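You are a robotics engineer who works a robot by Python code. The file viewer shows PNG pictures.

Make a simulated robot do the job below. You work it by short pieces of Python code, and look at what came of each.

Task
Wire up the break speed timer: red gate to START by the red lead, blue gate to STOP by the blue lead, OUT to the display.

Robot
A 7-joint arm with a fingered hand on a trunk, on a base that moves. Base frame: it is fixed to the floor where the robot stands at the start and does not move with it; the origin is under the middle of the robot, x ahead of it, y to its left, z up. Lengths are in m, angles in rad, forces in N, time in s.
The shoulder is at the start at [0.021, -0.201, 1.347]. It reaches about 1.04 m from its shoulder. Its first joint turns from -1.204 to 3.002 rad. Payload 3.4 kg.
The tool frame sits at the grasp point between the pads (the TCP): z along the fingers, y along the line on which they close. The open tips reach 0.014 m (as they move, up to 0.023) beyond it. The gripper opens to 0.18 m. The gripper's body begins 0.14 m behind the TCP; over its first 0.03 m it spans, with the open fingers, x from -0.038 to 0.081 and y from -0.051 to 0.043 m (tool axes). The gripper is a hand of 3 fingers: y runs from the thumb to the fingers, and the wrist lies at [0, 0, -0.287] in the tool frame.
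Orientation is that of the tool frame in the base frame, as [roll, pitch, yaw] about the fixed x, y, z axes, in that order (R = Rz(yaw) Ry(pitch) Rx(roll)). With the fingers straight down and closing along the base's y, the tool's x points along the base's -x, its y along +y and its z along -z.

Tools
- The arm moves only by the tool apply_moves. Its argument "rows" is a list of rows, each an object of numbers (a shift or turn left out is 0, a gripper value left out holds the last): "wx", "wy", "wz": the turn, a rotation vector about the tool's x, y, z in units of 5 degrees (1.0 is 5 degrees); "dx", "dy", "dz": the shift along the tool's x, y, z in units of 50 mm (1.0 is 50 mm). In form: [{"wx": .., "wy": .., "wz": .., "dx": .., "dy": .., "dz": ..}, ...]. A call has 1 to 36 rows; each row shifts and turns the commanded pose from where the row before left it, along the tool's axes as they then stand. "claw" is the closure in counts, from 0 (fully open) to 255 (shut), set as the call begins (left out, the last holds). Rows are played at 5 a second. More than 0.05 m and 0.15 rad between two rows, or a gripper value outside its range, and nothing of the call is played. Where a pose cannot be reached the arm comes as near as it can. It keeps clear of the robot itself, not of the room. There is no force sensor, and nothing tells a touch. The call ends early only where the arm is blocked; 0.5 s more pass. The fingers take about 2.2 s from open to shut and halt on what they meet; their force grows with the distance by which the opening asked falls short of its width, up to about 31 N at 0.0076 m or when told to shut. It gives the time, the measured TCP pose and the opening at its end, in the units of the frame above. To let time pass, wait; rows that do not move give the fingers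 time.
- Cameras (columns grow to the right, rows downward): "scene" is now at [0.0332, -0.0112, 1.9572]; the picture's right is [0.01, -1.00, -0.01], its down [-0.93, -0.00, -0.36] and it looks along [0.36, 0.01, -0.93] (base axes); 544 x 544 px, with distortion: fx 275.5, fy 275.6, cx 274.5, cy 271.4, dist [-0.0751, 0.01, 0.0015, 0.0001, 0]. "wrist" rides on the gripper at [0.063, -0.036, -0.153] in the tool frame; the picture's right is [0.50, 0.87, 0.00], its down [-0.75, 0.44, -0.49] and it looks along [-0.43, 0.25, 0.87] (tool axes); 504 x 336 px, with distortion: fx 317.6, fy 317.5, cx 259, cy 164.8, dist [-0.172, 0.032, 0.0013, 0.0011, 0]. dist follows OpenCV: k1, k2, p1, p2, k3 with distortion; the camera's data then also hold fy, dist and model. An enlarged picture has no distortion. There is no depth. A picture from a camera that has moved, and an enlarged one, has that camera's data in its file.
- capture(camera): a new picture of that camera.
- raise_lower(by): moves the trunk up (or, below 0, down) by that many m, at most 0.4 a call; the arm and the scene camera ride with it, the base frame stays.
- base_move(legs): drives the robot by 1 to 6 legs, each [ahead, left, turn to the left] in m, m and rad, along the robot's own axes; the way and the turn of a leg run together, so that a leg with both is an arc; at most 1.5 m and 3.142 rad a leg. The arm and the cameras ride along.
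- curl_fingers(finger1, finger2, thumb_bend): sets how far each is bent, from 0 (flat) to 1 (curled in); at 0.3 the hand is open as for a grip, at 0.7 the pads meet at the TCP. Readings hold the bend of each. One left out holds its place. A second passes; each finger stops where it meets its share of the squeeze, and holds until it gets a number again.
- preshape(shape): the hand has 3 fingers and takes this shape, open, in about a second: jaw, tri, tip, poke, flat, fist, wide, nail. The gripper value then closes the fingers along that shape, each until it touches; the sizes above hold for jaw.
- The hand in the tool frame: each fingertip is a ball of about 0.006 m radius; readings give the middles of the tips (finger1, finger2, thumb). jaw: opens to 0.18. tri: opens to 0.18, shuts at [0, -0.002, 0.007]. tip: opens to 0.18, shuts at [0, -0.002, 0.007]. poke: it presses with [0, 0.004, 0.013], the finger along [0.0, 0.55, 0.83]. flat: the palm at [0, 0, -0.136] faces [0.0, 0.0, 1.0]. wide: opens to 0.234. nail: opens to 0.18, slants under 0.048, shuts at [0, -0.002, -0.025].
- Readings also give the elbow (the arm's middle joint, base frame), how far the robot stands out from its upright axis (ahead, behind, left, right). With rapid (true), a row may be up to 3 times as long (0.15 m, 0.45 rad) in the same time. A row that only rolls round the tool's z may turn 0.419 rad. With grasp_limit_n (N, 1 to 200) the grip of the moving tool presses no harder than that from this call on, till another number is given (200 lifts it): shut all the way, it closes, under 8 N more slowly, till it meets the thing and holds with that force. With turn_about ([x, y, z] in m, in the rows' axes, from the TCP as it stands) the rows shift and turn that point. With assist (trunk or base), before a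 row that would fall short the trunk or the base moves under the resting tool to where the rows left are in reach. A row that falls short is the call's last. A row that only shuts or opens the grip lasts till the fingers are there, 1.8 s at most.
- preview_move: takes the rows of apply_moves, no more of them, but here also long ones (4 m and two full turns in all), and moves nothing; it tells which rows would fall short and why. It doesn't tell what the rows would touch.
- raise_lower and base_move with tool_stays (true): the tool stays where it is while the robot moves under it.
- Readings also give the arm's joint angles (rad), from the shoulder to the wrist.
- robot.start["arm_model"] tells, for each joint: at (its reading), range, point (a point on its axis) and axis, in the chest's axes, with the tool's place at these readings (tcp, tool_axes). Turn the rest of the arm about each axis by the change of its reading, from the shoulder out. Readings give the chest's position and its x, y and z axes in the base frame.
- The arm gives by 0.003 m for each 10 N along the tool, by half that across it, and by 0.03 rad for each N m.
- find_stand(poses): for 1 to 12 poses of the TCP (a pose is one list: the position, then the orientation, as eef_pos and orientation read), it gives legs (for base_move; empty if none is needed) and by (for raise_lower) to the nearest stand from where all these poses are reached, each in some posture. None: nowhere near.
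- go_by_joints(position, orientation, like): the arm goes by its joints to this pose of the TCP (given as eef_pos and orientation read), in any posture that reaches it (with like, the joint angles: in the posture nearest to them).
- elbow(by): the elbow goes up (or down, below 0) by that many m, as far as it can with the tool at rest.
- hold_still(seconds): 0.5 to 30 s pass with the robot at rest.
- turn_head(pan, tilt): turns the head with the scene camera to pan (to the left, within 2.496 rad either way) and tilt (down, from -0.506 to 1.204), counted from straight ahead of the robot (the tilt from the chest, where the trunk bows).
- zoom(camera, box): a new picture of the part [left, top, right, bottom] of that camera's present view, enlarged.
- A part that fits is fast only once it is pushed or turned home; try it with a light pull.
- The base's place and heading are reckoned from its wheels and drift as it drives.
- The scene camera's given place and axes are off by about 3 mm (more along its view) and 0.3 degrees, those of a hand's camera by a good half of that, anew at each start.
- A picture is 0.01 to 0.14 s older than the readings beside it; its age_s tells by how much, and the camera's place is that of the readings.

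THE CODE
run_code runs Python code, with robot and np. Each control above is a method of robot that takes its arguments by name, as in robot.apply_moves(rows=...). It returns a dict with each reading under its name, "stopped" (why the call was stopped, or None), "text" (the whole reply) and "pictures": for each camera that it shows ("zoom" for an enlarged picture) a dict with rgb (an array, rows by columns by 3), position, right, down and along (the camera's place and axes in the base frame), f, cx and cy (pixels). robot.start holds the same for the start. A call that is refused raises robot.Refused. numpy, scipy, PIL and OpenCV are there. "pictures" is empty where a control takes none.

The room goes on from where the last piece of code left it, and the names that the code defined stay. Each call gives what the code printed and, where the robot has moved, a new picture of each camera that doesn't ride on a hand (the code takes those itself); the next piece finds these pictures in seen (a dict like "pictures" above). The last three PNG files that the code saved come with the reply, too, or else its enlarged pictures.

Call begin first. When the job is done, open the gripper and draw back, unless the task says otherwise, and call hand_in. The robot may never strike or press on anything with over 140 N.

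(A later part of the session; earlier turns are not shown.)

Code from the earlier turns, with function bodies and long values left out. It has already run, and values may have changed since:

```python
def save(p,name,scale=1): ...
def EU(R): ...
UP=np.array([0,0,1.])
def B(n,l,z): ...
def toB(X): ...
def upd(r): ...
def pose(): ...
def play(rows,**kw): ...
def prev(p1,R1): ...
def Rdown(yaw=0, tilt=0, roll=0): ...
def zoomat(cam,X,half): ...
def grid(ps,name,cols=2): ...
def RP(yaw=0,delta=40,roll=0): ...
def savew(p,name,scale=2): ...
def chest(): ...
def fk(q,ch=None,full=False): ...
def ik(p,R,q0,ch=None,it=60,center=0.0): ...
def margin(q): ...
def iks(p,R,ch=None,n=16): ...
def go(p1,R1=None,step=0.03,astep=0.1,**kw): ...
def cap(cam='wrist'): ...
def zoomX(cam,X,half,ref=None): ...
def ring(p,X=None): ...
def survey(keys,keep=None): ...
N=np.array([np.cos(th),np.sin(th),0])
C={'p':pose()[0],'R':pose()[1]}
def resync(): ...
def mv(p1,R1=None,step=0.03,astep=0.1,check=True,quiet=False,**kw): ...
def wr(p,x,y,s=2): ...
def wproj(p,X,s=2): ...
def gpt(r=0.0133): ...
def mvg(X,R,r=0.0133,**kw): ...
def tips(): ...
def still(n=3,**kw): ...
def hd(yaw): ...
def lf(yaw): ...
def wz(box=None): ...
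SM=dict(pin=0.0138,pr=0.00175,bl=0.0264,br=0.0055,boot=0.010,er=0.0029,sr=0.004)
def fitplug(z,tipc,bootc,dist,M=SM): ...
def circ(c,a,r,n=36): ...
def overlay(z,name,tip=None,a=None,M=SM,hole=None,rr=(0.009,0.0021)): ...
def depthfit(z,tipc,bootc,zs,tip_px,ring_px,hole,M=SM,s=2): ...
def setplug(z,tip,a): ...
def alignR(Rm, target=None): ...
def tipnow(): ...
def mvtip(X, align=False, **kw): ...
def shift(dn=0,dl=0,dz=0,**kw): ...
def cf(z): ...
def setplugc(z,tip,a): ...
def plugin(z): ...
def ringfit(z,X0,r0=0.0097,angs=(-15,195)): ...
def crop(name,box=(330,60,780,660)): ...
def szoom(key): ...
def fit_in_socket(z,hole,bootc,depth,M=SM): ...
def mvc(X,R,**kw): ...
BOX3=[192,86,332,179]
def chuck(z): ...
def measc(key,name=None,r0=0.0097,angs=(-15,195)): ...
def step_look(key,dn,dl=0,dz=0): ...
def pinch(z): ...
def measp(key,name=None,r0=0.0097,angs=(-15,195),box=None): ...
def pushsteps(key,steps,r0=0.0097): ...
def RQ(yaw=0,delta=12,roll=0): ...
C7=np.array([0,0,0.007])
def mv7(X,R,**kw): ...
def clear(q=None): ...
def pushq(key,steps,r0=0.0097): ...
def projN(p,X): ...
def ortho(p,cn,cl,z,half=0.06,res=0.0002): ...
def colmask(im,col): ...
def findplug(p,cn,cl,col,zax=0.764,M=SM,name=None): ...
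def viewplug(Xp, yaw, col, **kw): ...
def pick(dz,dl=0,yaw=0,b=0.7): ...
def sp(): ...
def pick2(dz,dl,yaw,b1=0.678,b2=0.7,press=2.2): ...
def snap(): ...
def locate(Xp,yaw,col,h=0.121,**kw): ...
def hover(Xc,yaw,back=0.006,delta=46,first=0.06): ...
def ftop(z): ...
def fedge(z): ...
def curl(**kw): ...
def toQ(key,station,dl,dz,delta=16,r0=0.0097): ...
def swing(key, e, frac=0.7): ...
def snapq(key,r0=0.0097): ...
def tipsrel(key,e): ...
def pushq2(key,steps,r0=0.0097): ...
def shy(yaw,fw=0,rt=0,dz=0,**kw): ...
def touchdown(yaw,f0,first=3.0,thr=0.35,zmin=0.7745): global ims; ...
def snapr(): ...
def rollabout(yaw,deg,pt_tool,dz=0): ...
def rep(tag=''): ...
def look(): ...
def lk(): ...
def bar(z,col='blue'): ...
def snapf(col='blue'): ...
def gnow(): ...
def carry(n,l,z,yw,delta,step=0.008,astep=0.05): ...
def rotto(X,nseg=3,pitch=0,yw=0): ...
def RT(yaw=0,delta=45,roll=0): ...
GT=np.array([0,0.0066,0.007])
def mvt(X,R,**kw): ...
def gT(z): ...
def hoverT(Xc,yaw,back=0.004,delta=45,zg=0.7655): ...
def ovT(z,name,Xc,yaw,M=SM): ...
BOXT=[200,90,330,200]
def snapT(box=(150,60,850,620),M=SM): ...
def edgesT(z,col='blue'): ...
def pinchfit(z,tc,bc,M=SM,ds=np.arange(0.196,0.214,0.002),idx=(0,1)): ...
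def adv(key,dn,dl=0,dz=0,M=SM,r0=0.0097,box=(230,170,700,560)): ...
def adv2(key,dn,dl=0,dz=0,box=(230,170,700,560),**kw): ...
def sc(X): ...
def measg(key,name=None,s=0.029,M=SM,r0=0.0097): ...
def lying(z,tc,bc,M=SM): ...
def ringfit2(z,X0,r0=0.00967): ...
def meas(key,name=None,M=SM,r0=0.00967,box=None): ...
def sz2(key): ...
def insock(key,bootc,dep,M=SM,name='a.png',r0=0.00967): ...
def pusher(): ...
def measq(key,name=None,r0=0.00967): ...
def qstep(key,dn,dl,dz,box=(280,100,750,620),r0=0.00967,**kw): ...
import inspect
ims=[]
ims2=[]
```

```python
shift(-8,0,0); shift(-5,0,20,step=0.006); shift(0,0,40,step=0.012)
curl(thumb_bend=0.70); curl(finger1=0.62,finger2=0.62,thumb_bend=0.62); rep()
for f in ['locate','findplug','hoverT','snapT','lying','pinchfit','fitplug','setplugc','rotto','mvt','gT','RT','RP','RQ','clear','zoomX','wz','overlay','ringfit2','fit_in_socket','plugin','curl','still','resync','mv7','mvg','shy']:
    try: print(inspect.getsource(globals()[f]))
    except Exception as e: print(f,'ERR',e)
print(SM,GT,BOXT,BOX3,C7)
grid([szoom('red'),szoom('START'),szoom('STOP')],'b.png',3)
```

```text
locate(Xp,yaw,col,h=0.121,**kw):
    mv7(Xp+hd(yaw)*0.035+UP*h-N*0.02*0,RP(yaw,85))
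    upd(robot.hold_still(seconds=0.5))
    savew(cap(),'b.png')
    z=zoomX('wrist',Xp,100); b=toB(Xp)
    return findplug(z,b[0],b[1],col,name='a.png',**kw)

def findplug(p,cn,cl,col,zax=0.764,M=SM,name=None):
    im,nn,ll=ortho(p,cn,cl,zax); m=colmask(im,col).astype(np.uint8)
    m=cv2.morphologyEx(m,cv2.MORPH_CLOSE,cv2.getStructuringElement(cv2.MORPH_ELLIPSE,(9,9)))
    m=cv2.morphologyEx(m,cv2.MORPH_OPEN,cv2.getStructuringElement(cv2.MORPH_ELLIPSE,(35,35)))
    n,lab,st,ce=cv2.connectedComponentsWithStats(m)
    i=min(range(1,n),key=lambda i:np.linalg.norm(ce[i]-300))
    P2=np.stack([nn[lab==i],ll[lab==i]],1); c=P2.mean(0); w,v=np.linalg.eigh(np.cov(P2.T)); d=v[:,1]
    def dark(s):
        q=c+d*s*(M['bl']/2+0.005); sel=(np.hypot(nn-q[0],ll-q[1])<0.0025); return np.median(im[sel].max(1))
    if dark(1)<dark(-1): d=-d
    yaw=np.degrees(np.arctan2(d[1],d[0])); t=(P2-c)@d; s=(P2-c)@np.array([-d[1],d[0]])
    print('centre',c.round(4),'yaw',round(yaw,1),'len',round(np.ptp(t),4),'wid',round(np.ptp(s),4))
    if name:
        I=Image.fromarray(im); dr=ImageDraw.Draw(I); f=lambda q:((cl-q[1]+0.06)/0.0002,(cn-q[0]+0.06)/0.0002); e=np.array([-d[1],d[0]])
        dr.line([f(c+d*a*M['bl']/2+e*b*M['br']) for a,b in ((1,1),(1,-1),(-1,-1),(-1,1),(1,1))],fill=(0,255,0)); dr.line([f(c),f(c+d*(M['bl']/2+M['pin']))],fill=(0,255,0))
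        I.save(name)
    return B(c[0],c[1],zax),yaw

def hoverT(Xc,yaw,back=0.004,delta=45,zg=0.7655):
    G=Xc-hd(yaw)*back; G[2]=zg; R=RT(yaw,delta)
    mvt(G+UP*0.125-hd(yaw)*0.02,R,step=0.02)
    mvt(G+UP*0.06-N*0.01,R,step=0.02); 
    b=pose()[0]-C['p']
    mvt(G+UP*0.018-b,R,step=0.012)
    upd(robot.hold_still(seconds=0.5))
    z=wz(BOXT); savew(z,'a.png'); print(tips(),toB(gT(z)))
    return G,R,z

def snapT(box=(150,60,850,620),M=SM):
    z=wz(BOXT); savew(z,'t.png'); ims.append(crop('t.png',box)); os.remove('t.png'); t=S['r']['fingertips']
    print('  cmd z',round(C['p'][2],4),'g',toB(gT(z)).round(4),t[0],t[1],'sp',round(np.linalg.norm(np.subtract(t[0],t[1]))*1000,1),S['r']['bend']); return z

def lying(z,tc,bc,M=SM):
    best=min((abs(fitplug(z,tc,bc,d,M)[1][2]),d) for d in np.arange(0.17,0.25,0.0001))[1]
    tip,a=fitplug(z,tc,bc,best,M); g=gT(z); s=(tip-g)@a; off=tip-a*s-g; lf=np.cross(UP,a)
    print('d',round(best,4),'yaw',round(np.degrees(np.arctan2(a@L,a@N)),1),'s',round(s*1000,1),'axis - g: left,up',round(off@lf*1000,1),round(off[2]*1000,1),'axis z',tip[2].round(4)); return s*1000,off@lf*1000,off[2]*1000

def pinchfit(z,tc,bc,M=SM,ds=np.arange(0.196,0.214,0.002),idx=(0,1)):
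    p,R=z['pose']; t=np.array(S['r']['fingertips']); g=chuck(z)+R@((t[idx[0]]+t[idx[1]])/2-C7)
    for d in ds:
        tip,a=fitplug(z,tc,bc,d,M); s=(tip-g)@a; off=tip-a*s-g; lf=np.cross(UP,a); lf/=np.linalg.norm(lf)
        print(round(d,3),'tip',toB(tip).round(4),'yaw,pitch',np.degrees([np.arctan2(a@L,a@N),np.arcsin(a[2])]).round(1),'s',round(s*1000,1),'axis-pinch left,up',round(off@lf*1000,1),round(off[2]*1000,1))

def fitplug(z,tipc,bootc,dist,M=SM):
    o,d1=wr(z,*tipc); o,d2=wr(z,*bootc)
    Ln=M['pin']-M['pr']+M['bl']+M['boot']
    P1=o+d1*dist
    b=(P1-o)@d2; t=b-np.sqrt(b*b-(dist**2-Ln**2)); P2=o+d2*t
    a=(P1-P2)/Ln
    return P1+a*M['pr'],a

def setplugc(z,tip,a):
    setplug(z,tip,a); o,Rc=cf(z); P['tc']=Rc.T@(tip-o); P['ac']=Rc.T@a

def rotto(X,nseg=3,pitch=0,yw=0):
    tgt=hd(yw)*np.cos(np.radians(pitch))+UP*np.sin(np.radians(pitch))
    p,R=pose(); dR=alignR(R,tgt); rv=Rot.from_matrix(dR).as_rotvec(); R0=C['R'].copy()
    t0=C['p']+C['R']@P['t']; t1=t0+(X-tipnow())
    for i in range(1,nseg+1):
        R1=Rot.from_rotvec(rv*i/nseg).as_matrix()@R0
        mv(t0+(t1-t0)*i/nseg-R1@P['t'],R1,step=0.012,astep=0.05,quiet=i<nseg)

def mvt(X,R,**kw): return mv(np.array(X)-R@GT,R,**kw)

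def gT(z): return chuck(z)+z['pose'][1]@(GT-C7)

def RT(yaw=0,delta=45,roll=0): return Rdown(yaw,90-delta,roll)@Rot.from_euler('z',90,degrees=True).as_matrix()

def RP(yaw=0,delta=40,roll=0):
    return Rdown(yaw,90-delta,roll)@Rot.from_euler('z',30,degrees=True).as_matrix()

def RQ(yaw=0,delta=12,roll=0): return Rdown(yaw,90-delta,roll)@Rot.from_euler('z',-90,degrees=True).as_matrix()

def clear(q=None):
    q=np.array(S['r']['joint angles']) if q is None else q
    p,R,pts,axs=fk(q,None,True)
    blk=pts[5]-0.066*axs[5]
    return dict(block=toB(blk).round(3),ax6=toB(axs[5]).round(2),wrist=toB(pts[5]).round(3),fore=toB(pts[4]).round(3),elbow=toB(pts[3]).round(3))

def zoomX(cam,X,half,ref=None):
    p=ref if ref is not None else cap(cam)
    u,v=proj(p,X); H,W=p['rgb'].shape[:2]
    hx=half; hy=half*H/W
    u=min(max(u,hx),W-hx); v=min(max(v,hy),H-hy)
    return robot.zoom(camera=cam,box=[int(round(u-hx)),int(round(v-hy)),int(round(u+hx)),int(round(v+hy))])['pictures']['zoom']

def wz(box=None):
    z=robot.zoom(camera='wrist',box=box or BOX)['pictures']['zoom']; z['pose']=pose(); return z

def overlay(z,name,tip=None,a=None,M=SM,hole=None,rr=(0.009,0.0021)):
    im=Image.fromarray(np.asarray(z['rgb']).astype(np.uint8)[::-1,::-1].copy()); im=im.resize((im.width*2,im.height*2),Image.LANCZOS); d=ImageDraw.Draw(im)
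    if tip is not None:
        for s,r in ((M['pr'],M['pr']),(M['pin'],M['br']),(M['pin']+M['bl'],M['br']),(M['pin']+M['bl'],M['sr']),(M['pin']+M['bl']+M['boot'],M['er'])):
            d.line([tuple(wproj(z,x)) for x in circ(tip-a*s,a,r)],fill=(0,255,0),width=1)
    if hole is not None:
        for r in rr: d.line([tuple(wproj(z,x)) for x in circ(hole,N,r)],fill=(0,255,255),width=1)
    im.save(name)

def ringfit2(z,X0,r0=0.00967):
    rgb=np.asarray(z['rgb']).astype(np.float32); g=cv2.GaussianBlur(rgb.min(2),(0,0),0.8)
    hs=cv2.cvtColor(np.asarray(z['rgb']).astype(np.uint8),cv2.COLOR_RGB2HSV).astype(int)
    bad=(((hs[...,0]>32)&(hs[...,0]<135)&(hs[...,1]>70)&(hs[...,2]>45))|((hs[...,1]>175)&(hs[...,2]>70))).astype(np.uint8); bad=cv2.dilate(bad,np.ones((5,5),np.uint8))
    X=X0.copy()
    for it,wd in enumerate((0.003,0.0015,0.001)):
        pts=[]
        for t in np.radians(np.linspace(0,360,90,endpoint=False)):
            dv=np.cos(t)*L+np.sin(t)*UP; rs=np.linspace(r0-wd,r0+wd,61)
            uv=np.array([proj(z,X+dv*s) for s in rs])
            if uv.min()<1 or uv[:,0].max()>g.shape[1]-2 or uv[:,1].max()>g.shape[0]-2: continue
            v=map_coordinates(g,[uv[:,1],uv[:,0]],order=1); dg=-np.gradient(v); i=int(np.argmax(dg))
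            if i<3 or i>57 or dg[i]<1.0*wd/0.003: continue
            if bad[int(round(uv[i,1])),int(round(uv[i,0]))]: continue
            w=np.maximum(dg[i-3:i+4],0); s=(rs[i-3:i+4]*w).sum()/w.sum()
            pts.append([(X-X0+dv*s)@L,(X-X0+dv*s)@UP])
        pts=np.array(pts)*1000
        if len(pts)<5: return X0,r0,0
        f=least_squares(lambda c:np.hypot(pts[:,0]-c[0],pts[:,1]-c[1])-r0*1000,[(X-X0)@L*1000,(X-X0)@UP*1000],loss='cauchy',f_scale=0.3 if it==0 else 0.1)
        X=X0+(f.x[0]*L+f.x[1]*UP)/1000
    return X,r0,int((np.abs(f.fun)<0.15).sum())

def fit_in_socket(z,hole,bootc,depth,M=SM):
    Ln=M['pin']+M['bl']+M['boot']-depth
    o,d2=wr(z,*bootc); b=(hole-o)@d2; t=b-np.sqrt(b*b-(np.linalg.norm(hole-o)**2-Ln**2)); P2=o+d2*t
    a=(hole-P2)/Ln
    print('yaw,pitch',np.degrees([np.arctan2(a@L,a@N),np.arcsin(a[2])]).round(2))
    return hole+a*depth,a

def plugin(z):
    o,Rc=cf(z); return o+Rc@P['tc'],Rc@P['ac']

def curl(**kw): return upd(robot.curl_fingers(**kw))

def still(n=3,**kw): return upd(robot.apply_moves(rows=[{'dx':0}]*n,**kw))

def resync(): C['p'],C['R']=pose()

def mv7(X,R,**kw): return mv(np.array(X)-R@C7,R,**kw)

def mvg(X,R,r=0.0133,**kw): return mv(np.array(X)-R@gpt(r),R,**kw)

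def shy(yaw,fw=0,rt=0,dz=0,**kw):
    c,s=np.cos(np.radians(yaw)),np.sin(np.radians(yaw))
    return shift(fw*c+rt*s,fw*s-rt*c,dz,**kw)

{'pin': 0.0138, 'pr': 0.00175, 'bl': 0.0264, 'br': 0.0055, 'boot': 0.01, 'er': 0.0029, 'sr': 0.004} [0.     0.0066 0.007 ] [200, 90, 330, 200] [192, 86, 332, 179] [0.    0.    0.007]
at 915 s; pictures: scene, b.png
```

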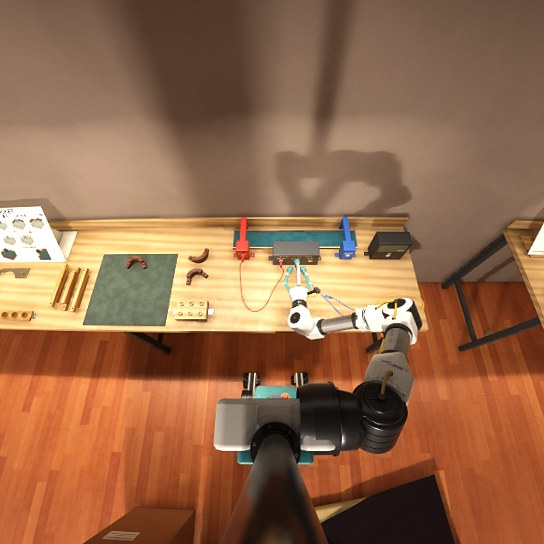

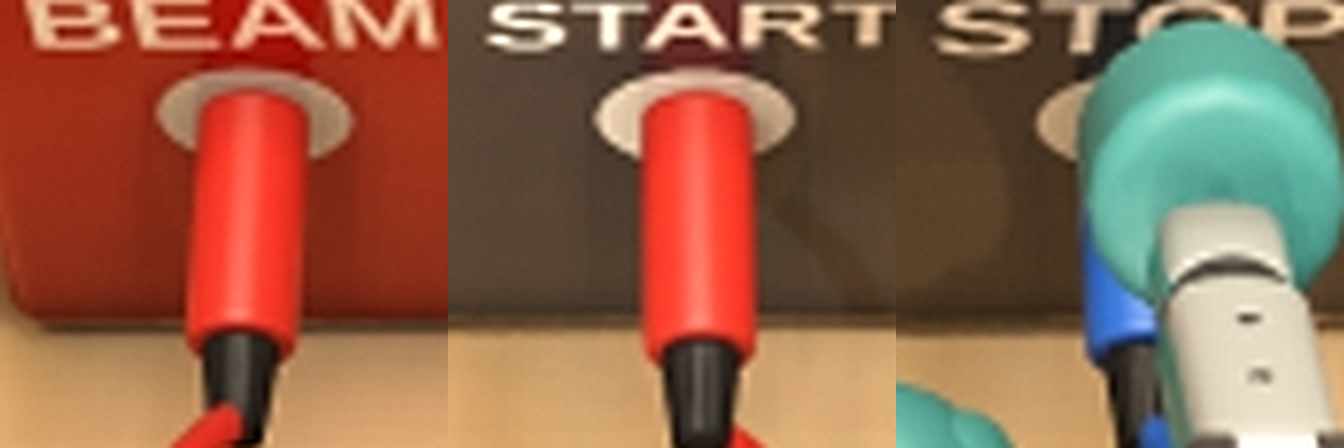

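```python
mv7(B(0.56,-0.12,0.95),RQ(0,45),step=0.02)
curl(finger1=0.52,finger2=0.52); curl(thumb_bend=1.0); rep()
mv7(B(0.52,-0.16,0.95),RP(20,75),step=0.02); print(clear())
```

```text
at [ 0.5561 -0.1201  0.9553] err mm [ 1.  -0.1  0.4] ang [-0.06 -0.13  0.08] q [ 1.3   0.81 -2.04  2.26  0.15 -1.35 -1.29] w 0.0275
 fingers [0.52, 0.52, 1.0] [[0.0403, 0.023, 0.0084], [-0.0395, 0.0227, 0.0079], [0.0004, 0.0536, -0.0385]] sp 68.8 w 0.0528
at [ 0.5186 -0.1603  0.9573] err mm [0.3 0.3 0.5] ang [-0.23 -0.13  0.12] q [ 1.11  0.93 -1.43  2.22  1.   -1.4  -0.1 ] w 0.0532
{'block': array([ 0.384, -0.16 ,  1.222]), 'ax6': array([ 0.94, -0.28,  0.22]), 'wrist': array([ 0.446, -0.178,  1.237]), 'fore': array([ 0.314, -0.391,  1.227]), 'elbow': array([ 0.252, -0.491,  1.241])}
at 923 s; pictures: scene
```

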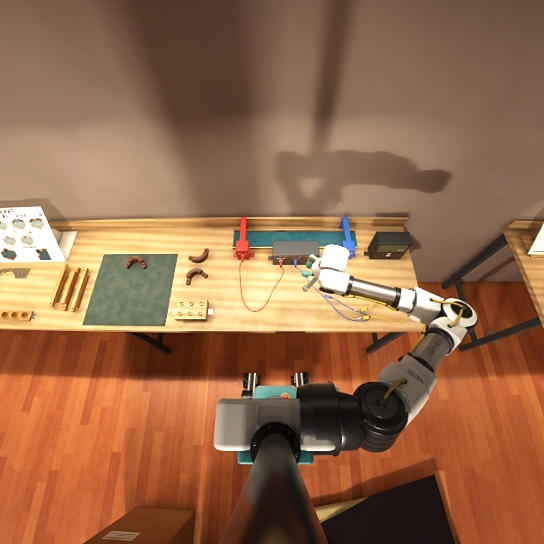

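```python
Xc,yaw=locate(B(0.487,-0.234,0.764),72,'blue',h=0.13)
zs=zoomX('scene',B(0.48,-0.32,0.76),70); save(zs,'c.png')
```

```text
at [ 0.4979 -0.2007  0.9032] err mm [0.3 0.6 2.2] ang [-0.25  0.36 -0.01] q [ 1.18  0.95 -1.54  2.06  1.24 -1.35 -1.18] w 0.0532
centre [ 0.5133 -0.2445] yaw 69.0 len 0.0272 wid 0.0108
at 926 s; pictures: scene, b.png, a.png, c.png
```

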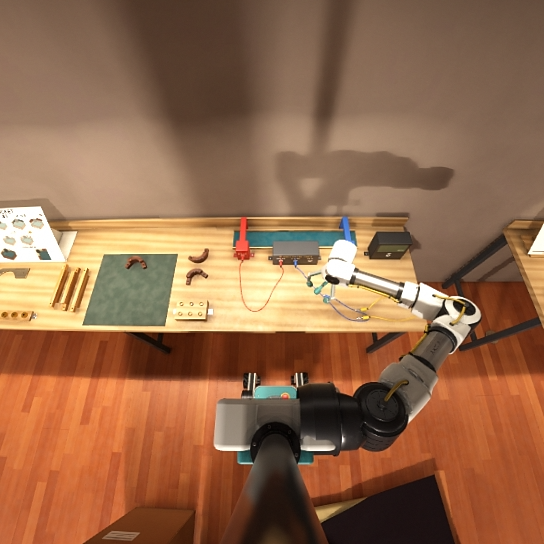

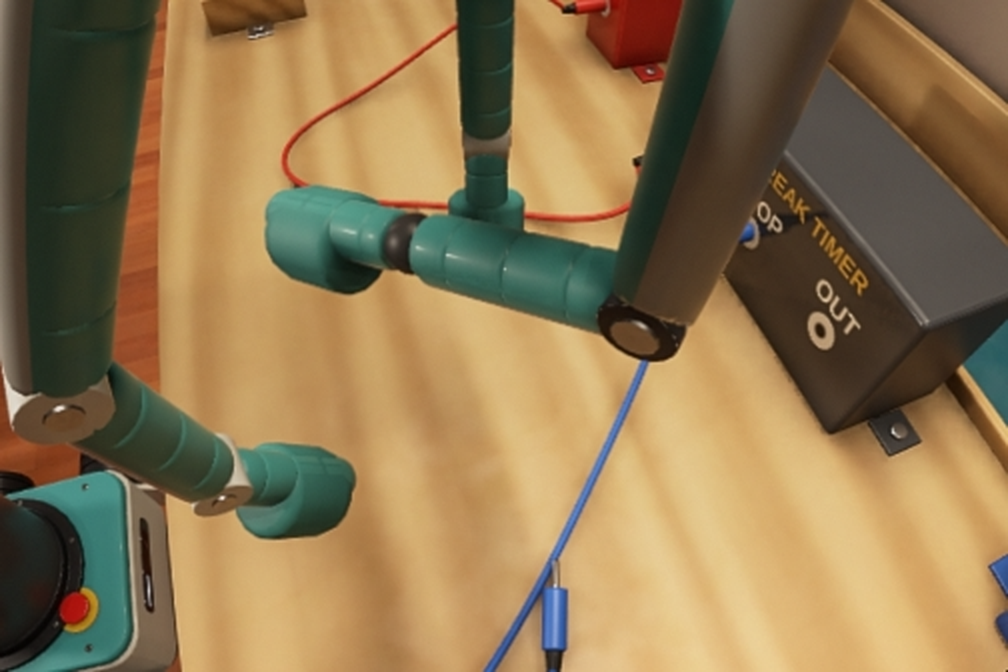

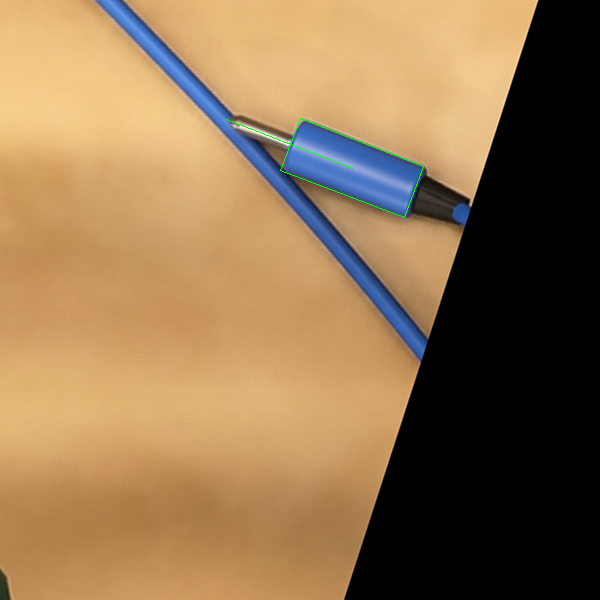

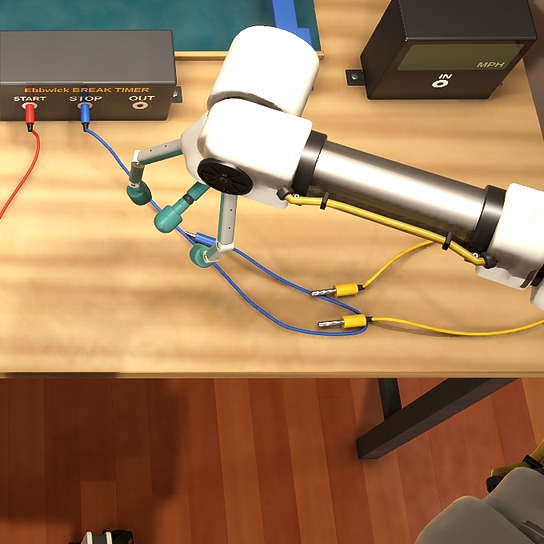

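```python
curl(finger1=0.682,finger2=0.682); rep()
XA,yawA=Xc.copy(),yaw
Gs=B(0.547,-0.195,0.7655)+B(0.707,-0.707,0)*0.031
R=RT(45,45)
mvt(Gs+UP*0.125-N*0.02,R,step=0.02)
mvt(Gs+UP*0.06,R,step=0.02); print(clear())
b=pose()[0]-C['p']; mvt(Gs+UP*0.018-b,R,step=0.012); upd(robot.hold_still(seconds=0.5))
savew(cap(),'a.png'); z=wz(BOXT); print(toB(gT(z)))
zs=zoomX('scene',B(0.55,-0.22,0.76),40); save(zs,'c.png')
```

```text
fingers [0.68, 0.68, 1.0] [[0.0094, 0.0056, 0.0079], [-0.0099, 0.006, 0.0084], [0.0004, 0.0536, -0.0385]] sp 67.4 w 0.0516
at [ 0.5429 -0.2252  0.8926] err mm [ 0.8 -1.5  1.8] ang [-0.11  0.28  0.25] q [ 0.65  1.25 -1.28  2.07  0.86 -0.42  0.22] w 0.0516
at [ 0.562  -0.2253  0.8273] err mm [-0.1 -1.5  1.5] ang [-0.03  0.19  0.31] q [ 0.62  1.13 -1.31  1.88  0.87 -0.34  0.13] w 0.0516
{'block': array([ 0.366, -0.322,  1.028]), 'ax6': array([ 0.77, -0.63,  0.1 ]), 'wrist': array([ 0.416, -0.364,  1.034]), 'fore': array([ 0.22 , -0.483,  1.134]), 'elbow': array([ 0.137, -0.535,  1.2  ])}
at [ 0.5623 -0.2236  0.7826] err mm [ 0.1 -1.4  0.3] ang [-0.11  0.11  0.31] q [ 0.57  1.06 -1.32  1.78  0.85 -0.29  0.1 ] w 0.0516
[ 0.5694 -0.2179  0.7844]
at 934 s; pictures: scene, a.png, c.png
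```

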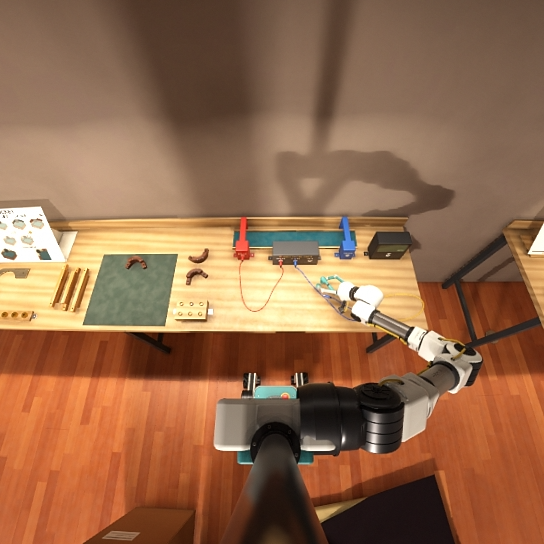

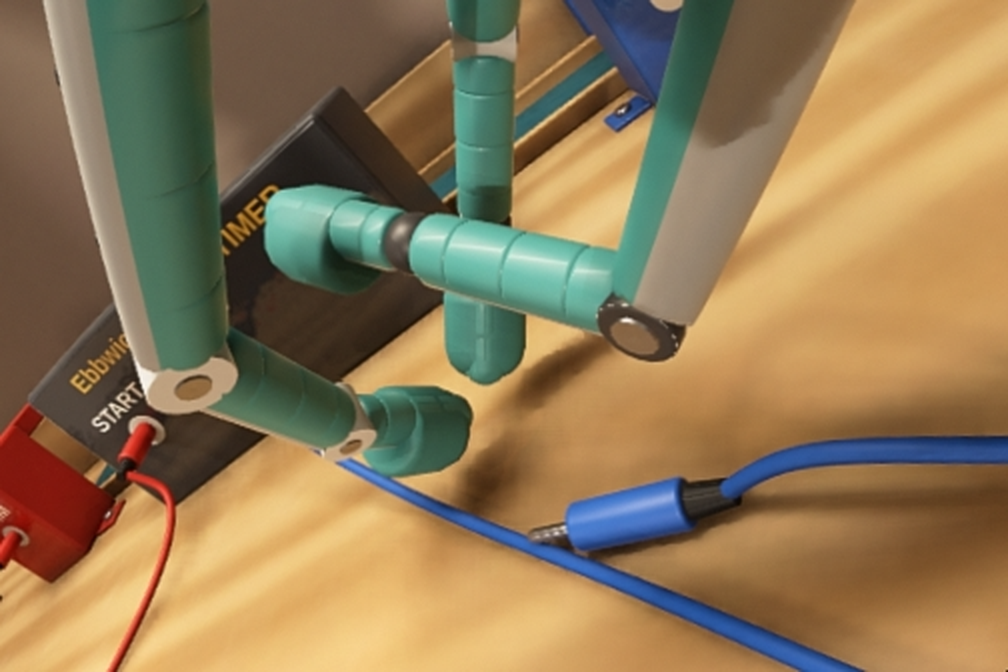

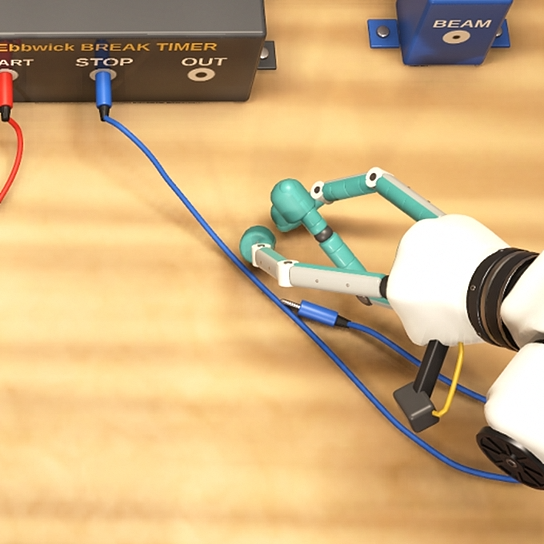

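```python
shy(45,0,2,-8); shy(45,0,0,-5.5,step=0.002); z=wz(BOXT); print(toB(gT(z)))
o=[]
for d in (15,15,15):
    shy(45,0,-d,0,step=0.004)
    o.append(zoomX('scene',B(0.52,-0.22,0.76),40)['rgb'])
grid(o,'a.png',3); savew(cap(),'b.png')
```

```text
at [ 0.5642 -0.2254  0.7742] err mm [ 0.6 -1.8 -0.1] ang [-0.03  0.19  0.31] q [ 0.58  1.05 -1.34  1.75  0.87 -0.27  0.08] w 0.0516
at [ 0.5631 -0.224   0.7706] err mm [-0.5 -0.4  1.8] ang [-0.11  0.11  0.25] q [ 0.57  1.04 -1.34  1.74  0.86 -0.27  0.08] w 0.0516
[ 0.5722 -0.2174  0.7713]
at [ 0.5535 -0.214   0.7693] err mm [ 0.4 -1.   0.5] ang [-0.2   0.19  0.25] q [ 0.51  1.04 -1.28  1.77  0.78 -0.29  0.13] w 0.0516
at [ 0.543  -0.205   0.7687] err mm [ 0.5 -2.7 -0.1] ang [-0.11  0.11  0.25] q [ 0.45  1.03 -1.23  1.79  0.7  -0.31  0.18] w 0.0515
at [ 0.5321 -0.1931  0.7697] err mm [ 0.3 -1.3  0.9] ang [-0.11  0.11  0.25] q [ 0.4   1.02 -1.19  1.82  0.63 -0.33  0.22] w 0.0516
at 940 s; pictures: scene, a.png, b.png
```

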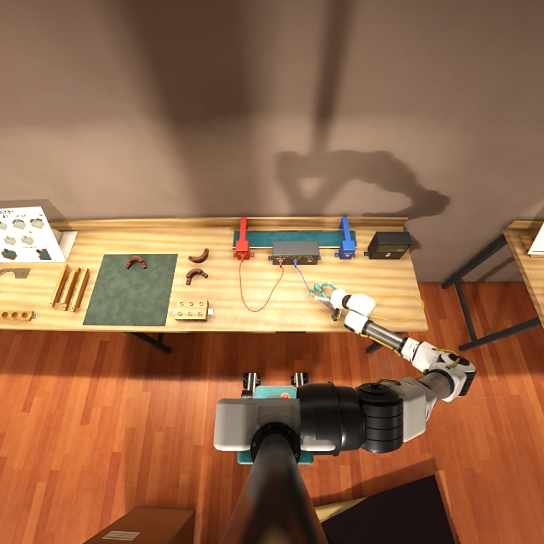

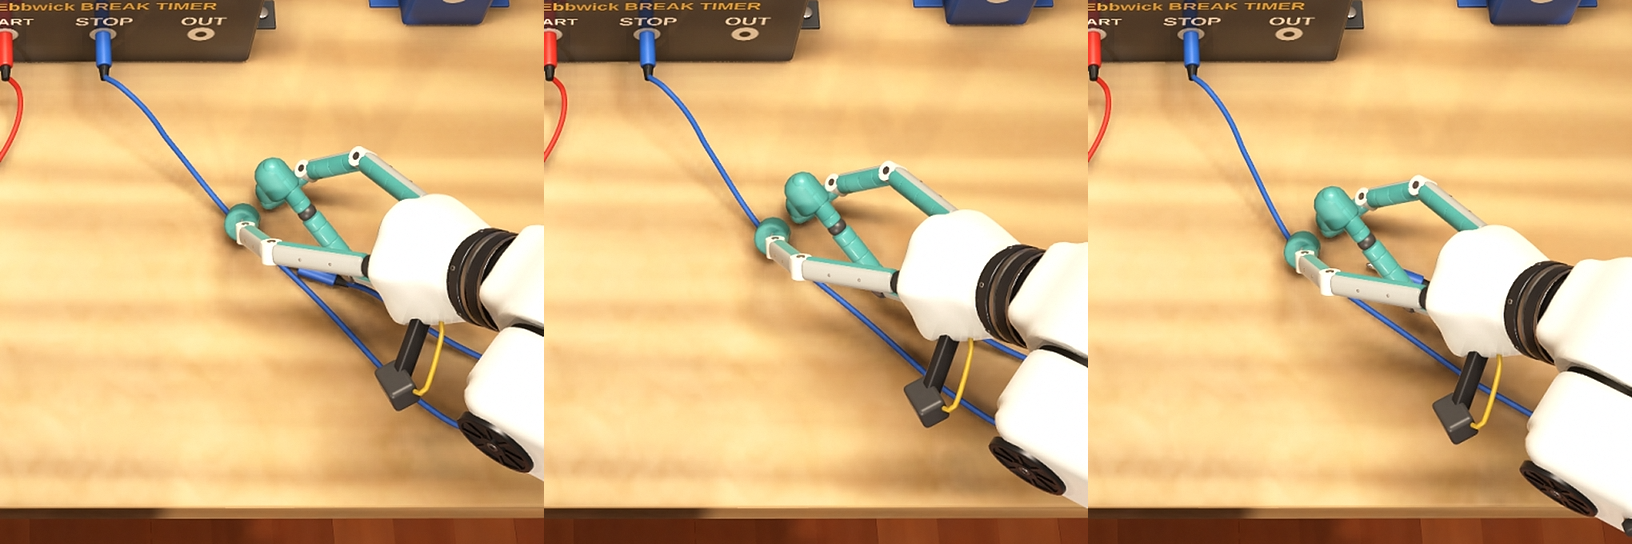

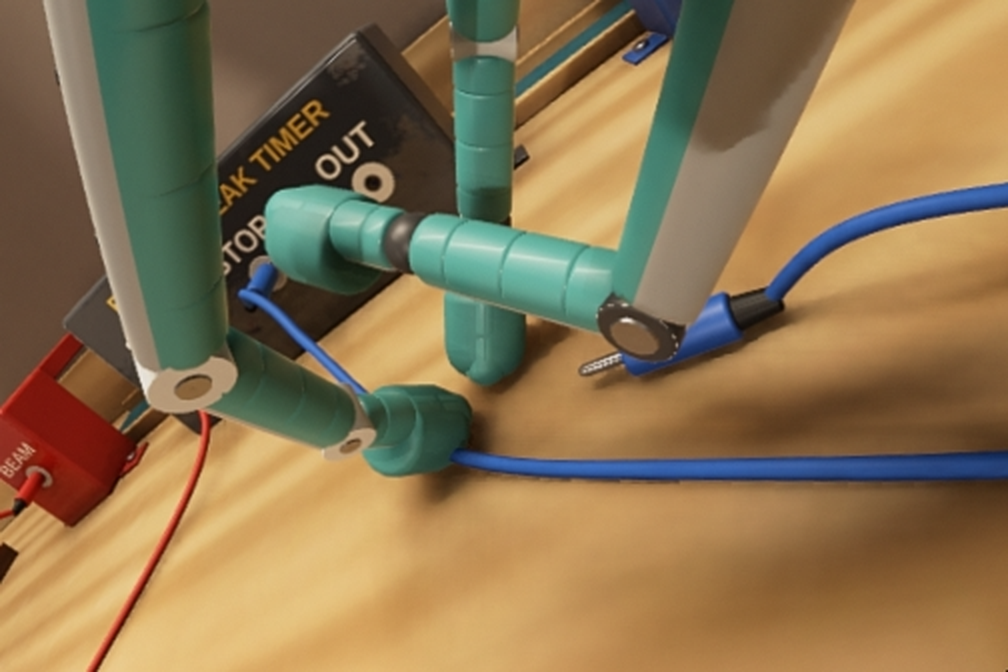

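```python
shy(45,0,-12,0,step=0.004); shift(-12,3,0)
shy(45,0,4,3); shift(0,0,40,step=0.01)
curl(finger1=0.652,finger2=0.652)
mvt(B(0.52,-0.20,0.89),RT(50,55),step=0.02)
Xc,yaw=locate(XA-hd(yawA)*0.015,yawA,'blue',h=0.13)
```

```text
at [ 0.5243 -0.184   0.7711] err mm [ 1.  -0.7  2.3] ang [-0.11  0.28  0.25] q [ 0.36  1.01 -1.16  1.84  0.58 -0.35  0.26] w 0.0512
at [ 0.5104 -0.1812  0.7689] err mm [-0.9 -0.9  0.1] ang [-0.03  0.19  0.25] q [ 0.31  1.02 -1.13  1.87  0.53 -0.35  0.28] w 0.0511
at [ 0.5146 -0.1833  0.7725] err mm [ 0.4 -0.2  0.7] ang [-0.03  0.19  0.25] q [ 0.32  1.02 -1.14  1.87  0.55 -0.35  0.28] w 0.0514
at [ 0.5148 -0.1852  0.8122] err mm [ 0.6 -2.1  0.4] ang [-0.2   0.19  0.25] q [ 0.35  1.09 -1.13  1.97  0.57 -0.41  0.3 ] w 0.0515
at [ 0.5148 -0.2074  0.8952] err mm [ 0.8 -0.2  3.3] ang [-0.03 -0.2   0.24] q [ 0.69  1.22 -1.23  2.15  0.98 -0.71  0.11] w 0.0507
at [ 0.5206 -0.2278  0.9029] err mm [ 0.3 -1.4  1.9] ang [-0.16 -0.09  0.16] q [ 1.1   0.96 -1.42  1.99  1.23 -1.38 -1.22] w 0.0507
centre [ 0.5141 -0.2443] yaw 68.7 len 0.027 wid 0.0105
at 952 s; pictures: scene, b.png, a.png
```

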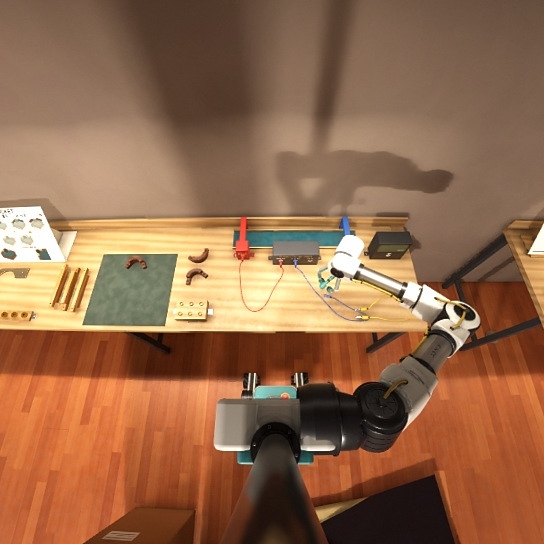

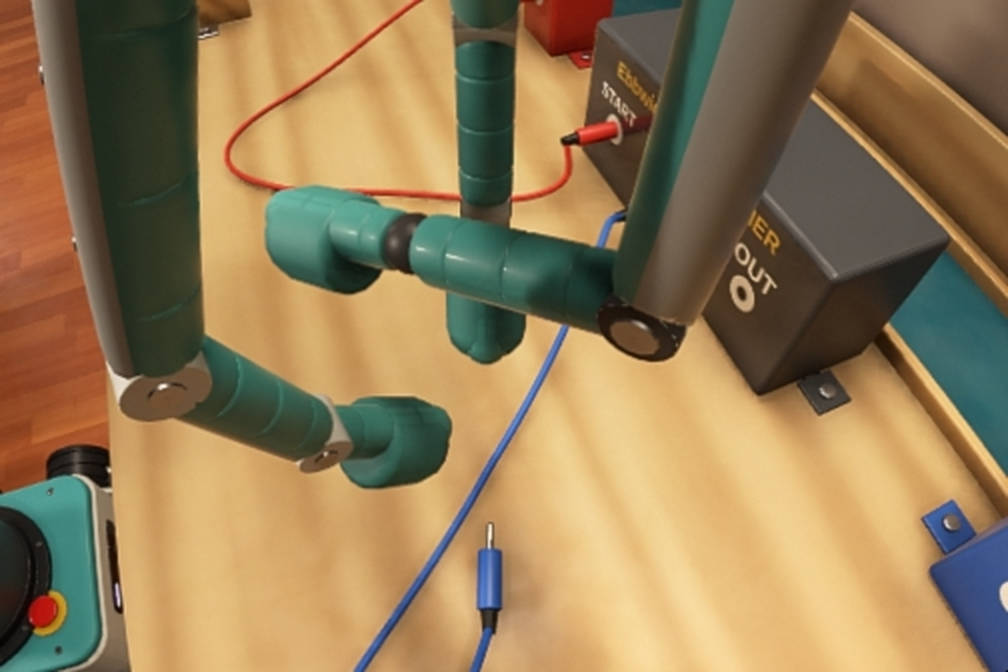

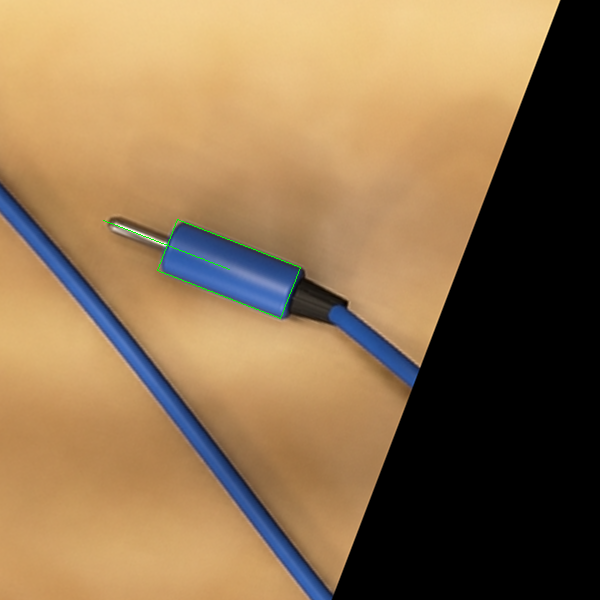

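```python
still(1,grasp_limit_n=6)
G,R,z=hoverT(Xc,yaw); print(clear()); rep()
```

```text
at [ 0.5028 -0.2768  0.8931] err mm [ 0.9 -1.2  2.3] ang [-0.37 -0.04  0.2 ] q [ 0.75  1.31 -1.18  1.88  1.94 -0.69 -1.04] w 0.0507
at [ 0.499  -0.2569  0.8268] err mm [-0.2  0.1  1. ] ang [-0.3  -0.01  0.26] q [ 0.7   1.21 -1.25  1.78  1.91 -0.6  -1.1 ] w 0.0507
at [ 0.5088 -0.2565  0.7846] err mm [-0.5  0.5  1.8] ang [-0.3  -0.01  0.26] q [ 0.66  1.12 -1.23  1.65  1.94 -0.61 -1.2 ] w 0.0507
[[ 0.4997 -0.2393  0.7848]
 [ 0.5275 -0.2505  0.785 ]
 [ 0.5124 -0.2458  0.8493]] [ 0.5128 -0.2499  0.785 ]
{'block': array([ 0.428, -0.39 ,  1.035]), 'ax6': array([ 0.1 , -0.75, -0.65]), 'wrist': array([ 0.435, -0.44 ,  0.992]), 'fore': array([ 0.245, -0.507,  1.142]), 'elbow': array([ 0.148, -0.534,  1.204])}
 fingers [0.65, 0.65, 1.0] [[0.0147, 0.0094, 0.0085], [-0.0152, 0.0092, 0.0081], [0.0004, 0.0536, -0.0385]] sp 66.1 w 0.0507
at 958 s; pictures: scene, a.png
```

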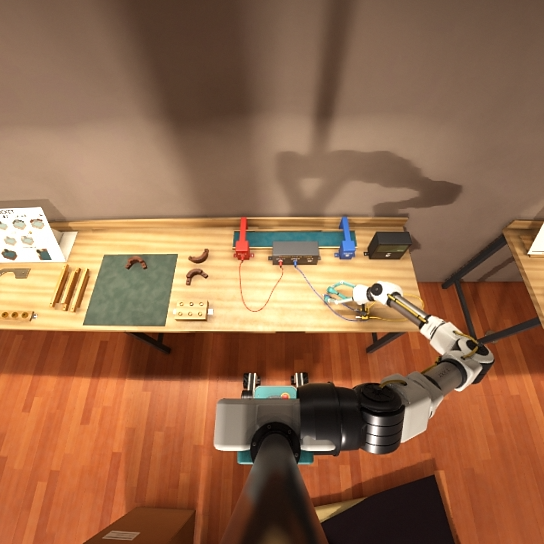

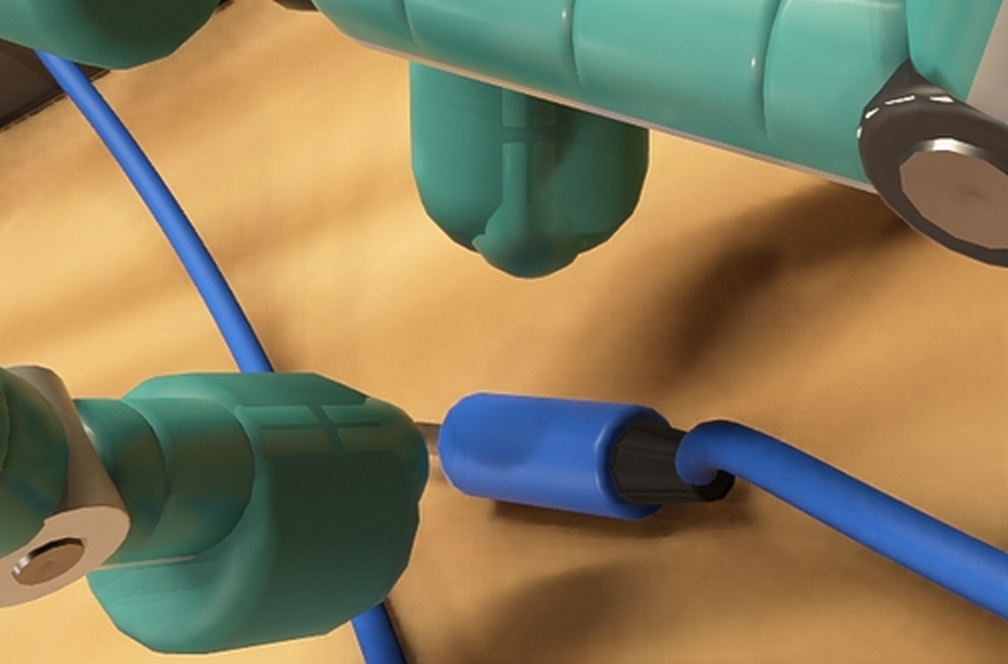

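```python
ims=[]
shy(yaw,0,0,-8); z=snapT()
shy(yaw,0,0,(0.7708-gT(z)[2])*1000,step=0.002); upd(robot.hold_still(seconds=0.5)); z=snapT(); savew(z,'a.png')
```

```text
at [ 0.5102 -0.2574  0.776 ] err mm [ 0.8 -0.4  1.2] ang [-0.3  -0.01  0.32] q [ 0.67  1.11 -1.25  1.63  1.96 -0.6  -1.23] w 0.0507
  cmd z 0.7748 g [ 0.5131 -0.25    0.778 ] [0.0147, 0.0094, 0.0085] [-0.0152, 0.0092, 0.0081] sp 29.9 [0.65, 0.65, 1.0]
at [ 0.5095 -0.2584  0.7695] err mm [ 0.1 -1.4  2. ] ang [-0.4   0.03  0.2 ] q [ 0.66  1.09 -1.24  1.6   1.97 -0.6  -1.25] w 0.0507
  cmd z 0.7675 g [ 0.5152 -0.2513  0.7688] [0.0147, 0.0094, 0.0085] [-0.0152, 0.0092, 0.0081] sp 29.9 [0.65, 0.65, 1.0]
at 961 s; pictures: scene, a.png
```

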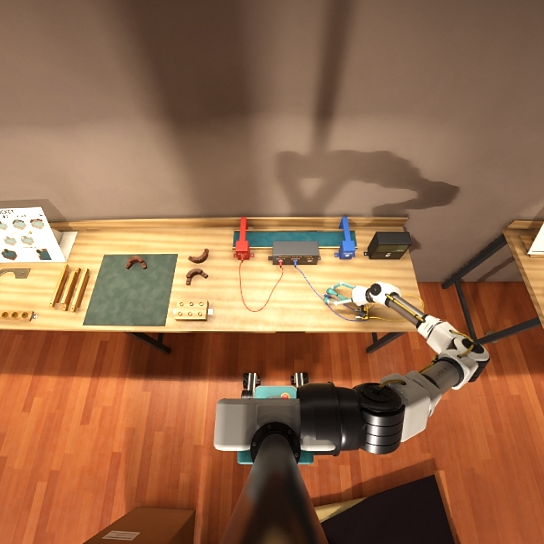

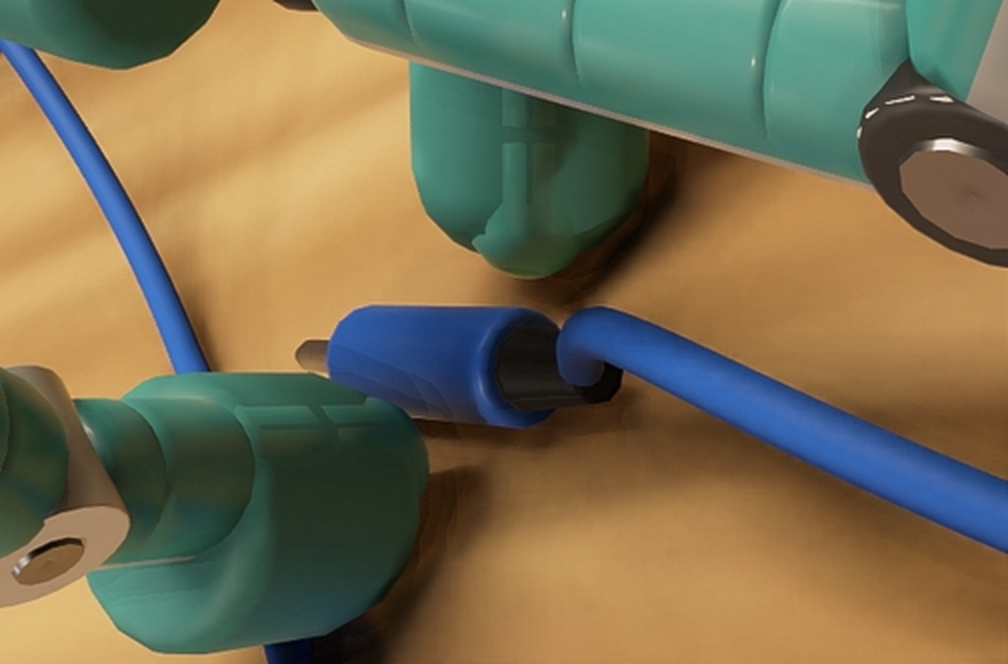

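```python
s,lf,up=lying(z,(311,355),(597,374))
best=min((abs(fitplug(z,(311,355),(597,374),d)[1][2]),d) for d in np.arange(0.17,0.25,0.0001))[1]
tip,a=fitplug(z,(311,355),(597,374),best); overlay(z,'a.png',tip,a)
```

```text
d 0.2046 yaw 68.2 s 32.6 axis - g: left,up 1.1 -2.4 axis z 0.7664
at 961 s; pictures: a.png
```

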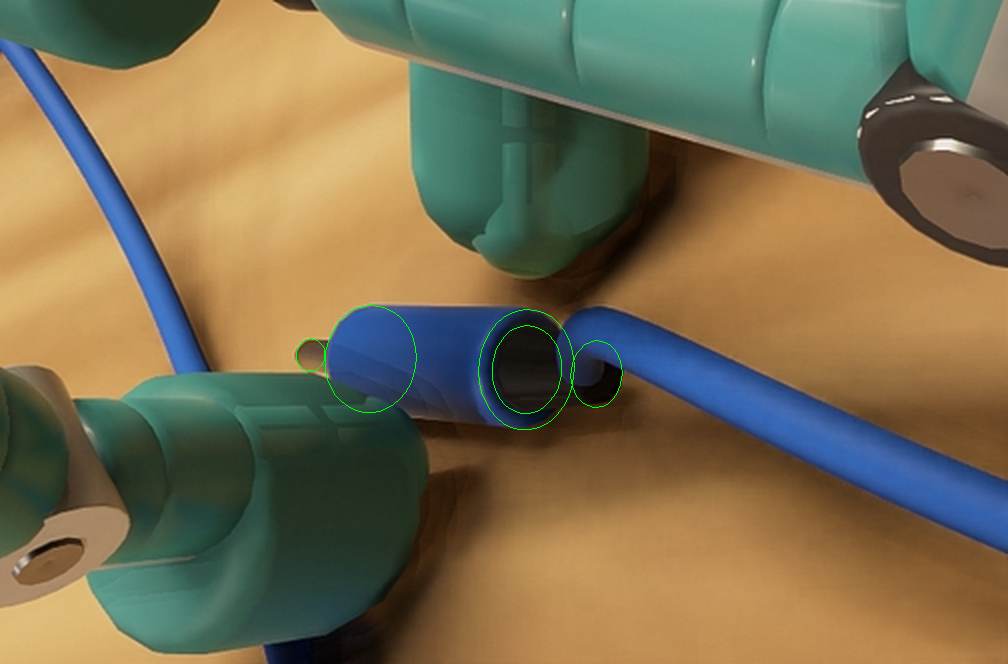

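```python
ims=[]
shy(yaw,3.0,-1.1,0.4,step=0.002); upd(robot.hold_still(seconds=0.5)); z=snapT(); savew(z,'a.png')
```

```text
at [ 0.5119 -0.2557  0.7676] err mm [ 2.5 -1.8 -0.3] ang [-0.4   0.03  0.2 ] q [ 0.66  1.09 -1.25  1.61  1.96 -0.6  -1.24] w 0.0507
  cmd z 0.7679 g [ 0.5135 -0.2464  0.7697] [0.0147, 0.0094, 0.0085] [-0.0152, 0.0092, 0.0081] sp 29.9 [0.65, 0.65, 1.0]
at 962 s; pictures: scene, a.png
```

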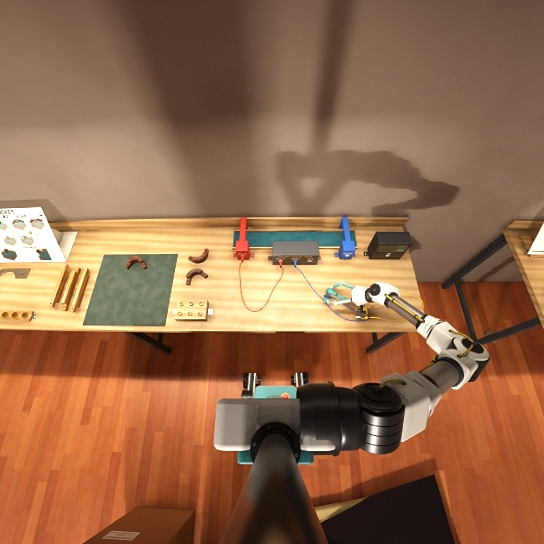

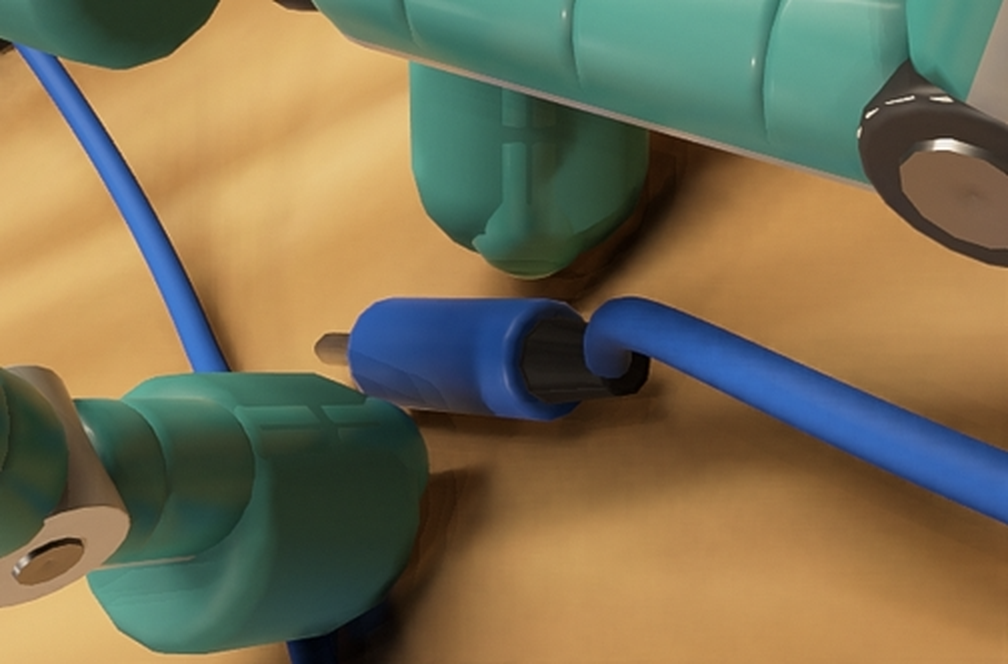

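```python
s,lf,up=lying(z,(330,349),(623,364))
ims=[]
if abs(s-29.5)<1.3 and abs(lf)<0.8 and -3.3<up<-1.8:
    for v in (0.662,0.672,0.692):
        curl(finger1=v,finger2=v); z=snapT()
    grid(ims,'a.png',2)
```

```text
d 0.2041 yaw 68.8 s 31.2 axis - g: left,up -0.6 -3.2 axis z 0.7666
at 962 s; pictures: none, as the robot has not moved
```

```python
ims=[]
shy(yaw,1.5,0.4,-0.2,step=0.002); upd(robot.hold_still(seconds=0.5)); z=snapT(); savew(z,'a.png')
```

```text
at [ 0.5114 -0.255   0.769 ] err mm [ 1.  -2.4  1.3] ang [-0.4   0.03  0.2 ] q [ 0.66  1.09 -1.25  1.61  1.96 -0.6  -1.23] w 0.0507
  cmd z 0.7677 g [ 0.5146 -0.246   0.7695] [0.0147, 0.0094, 0.0085] [-0.0152, 0.0092, 0.0081] sp 29.9 [0.65, 0.65, 1.0]
at 963 s; pictures: scene, a.png
```

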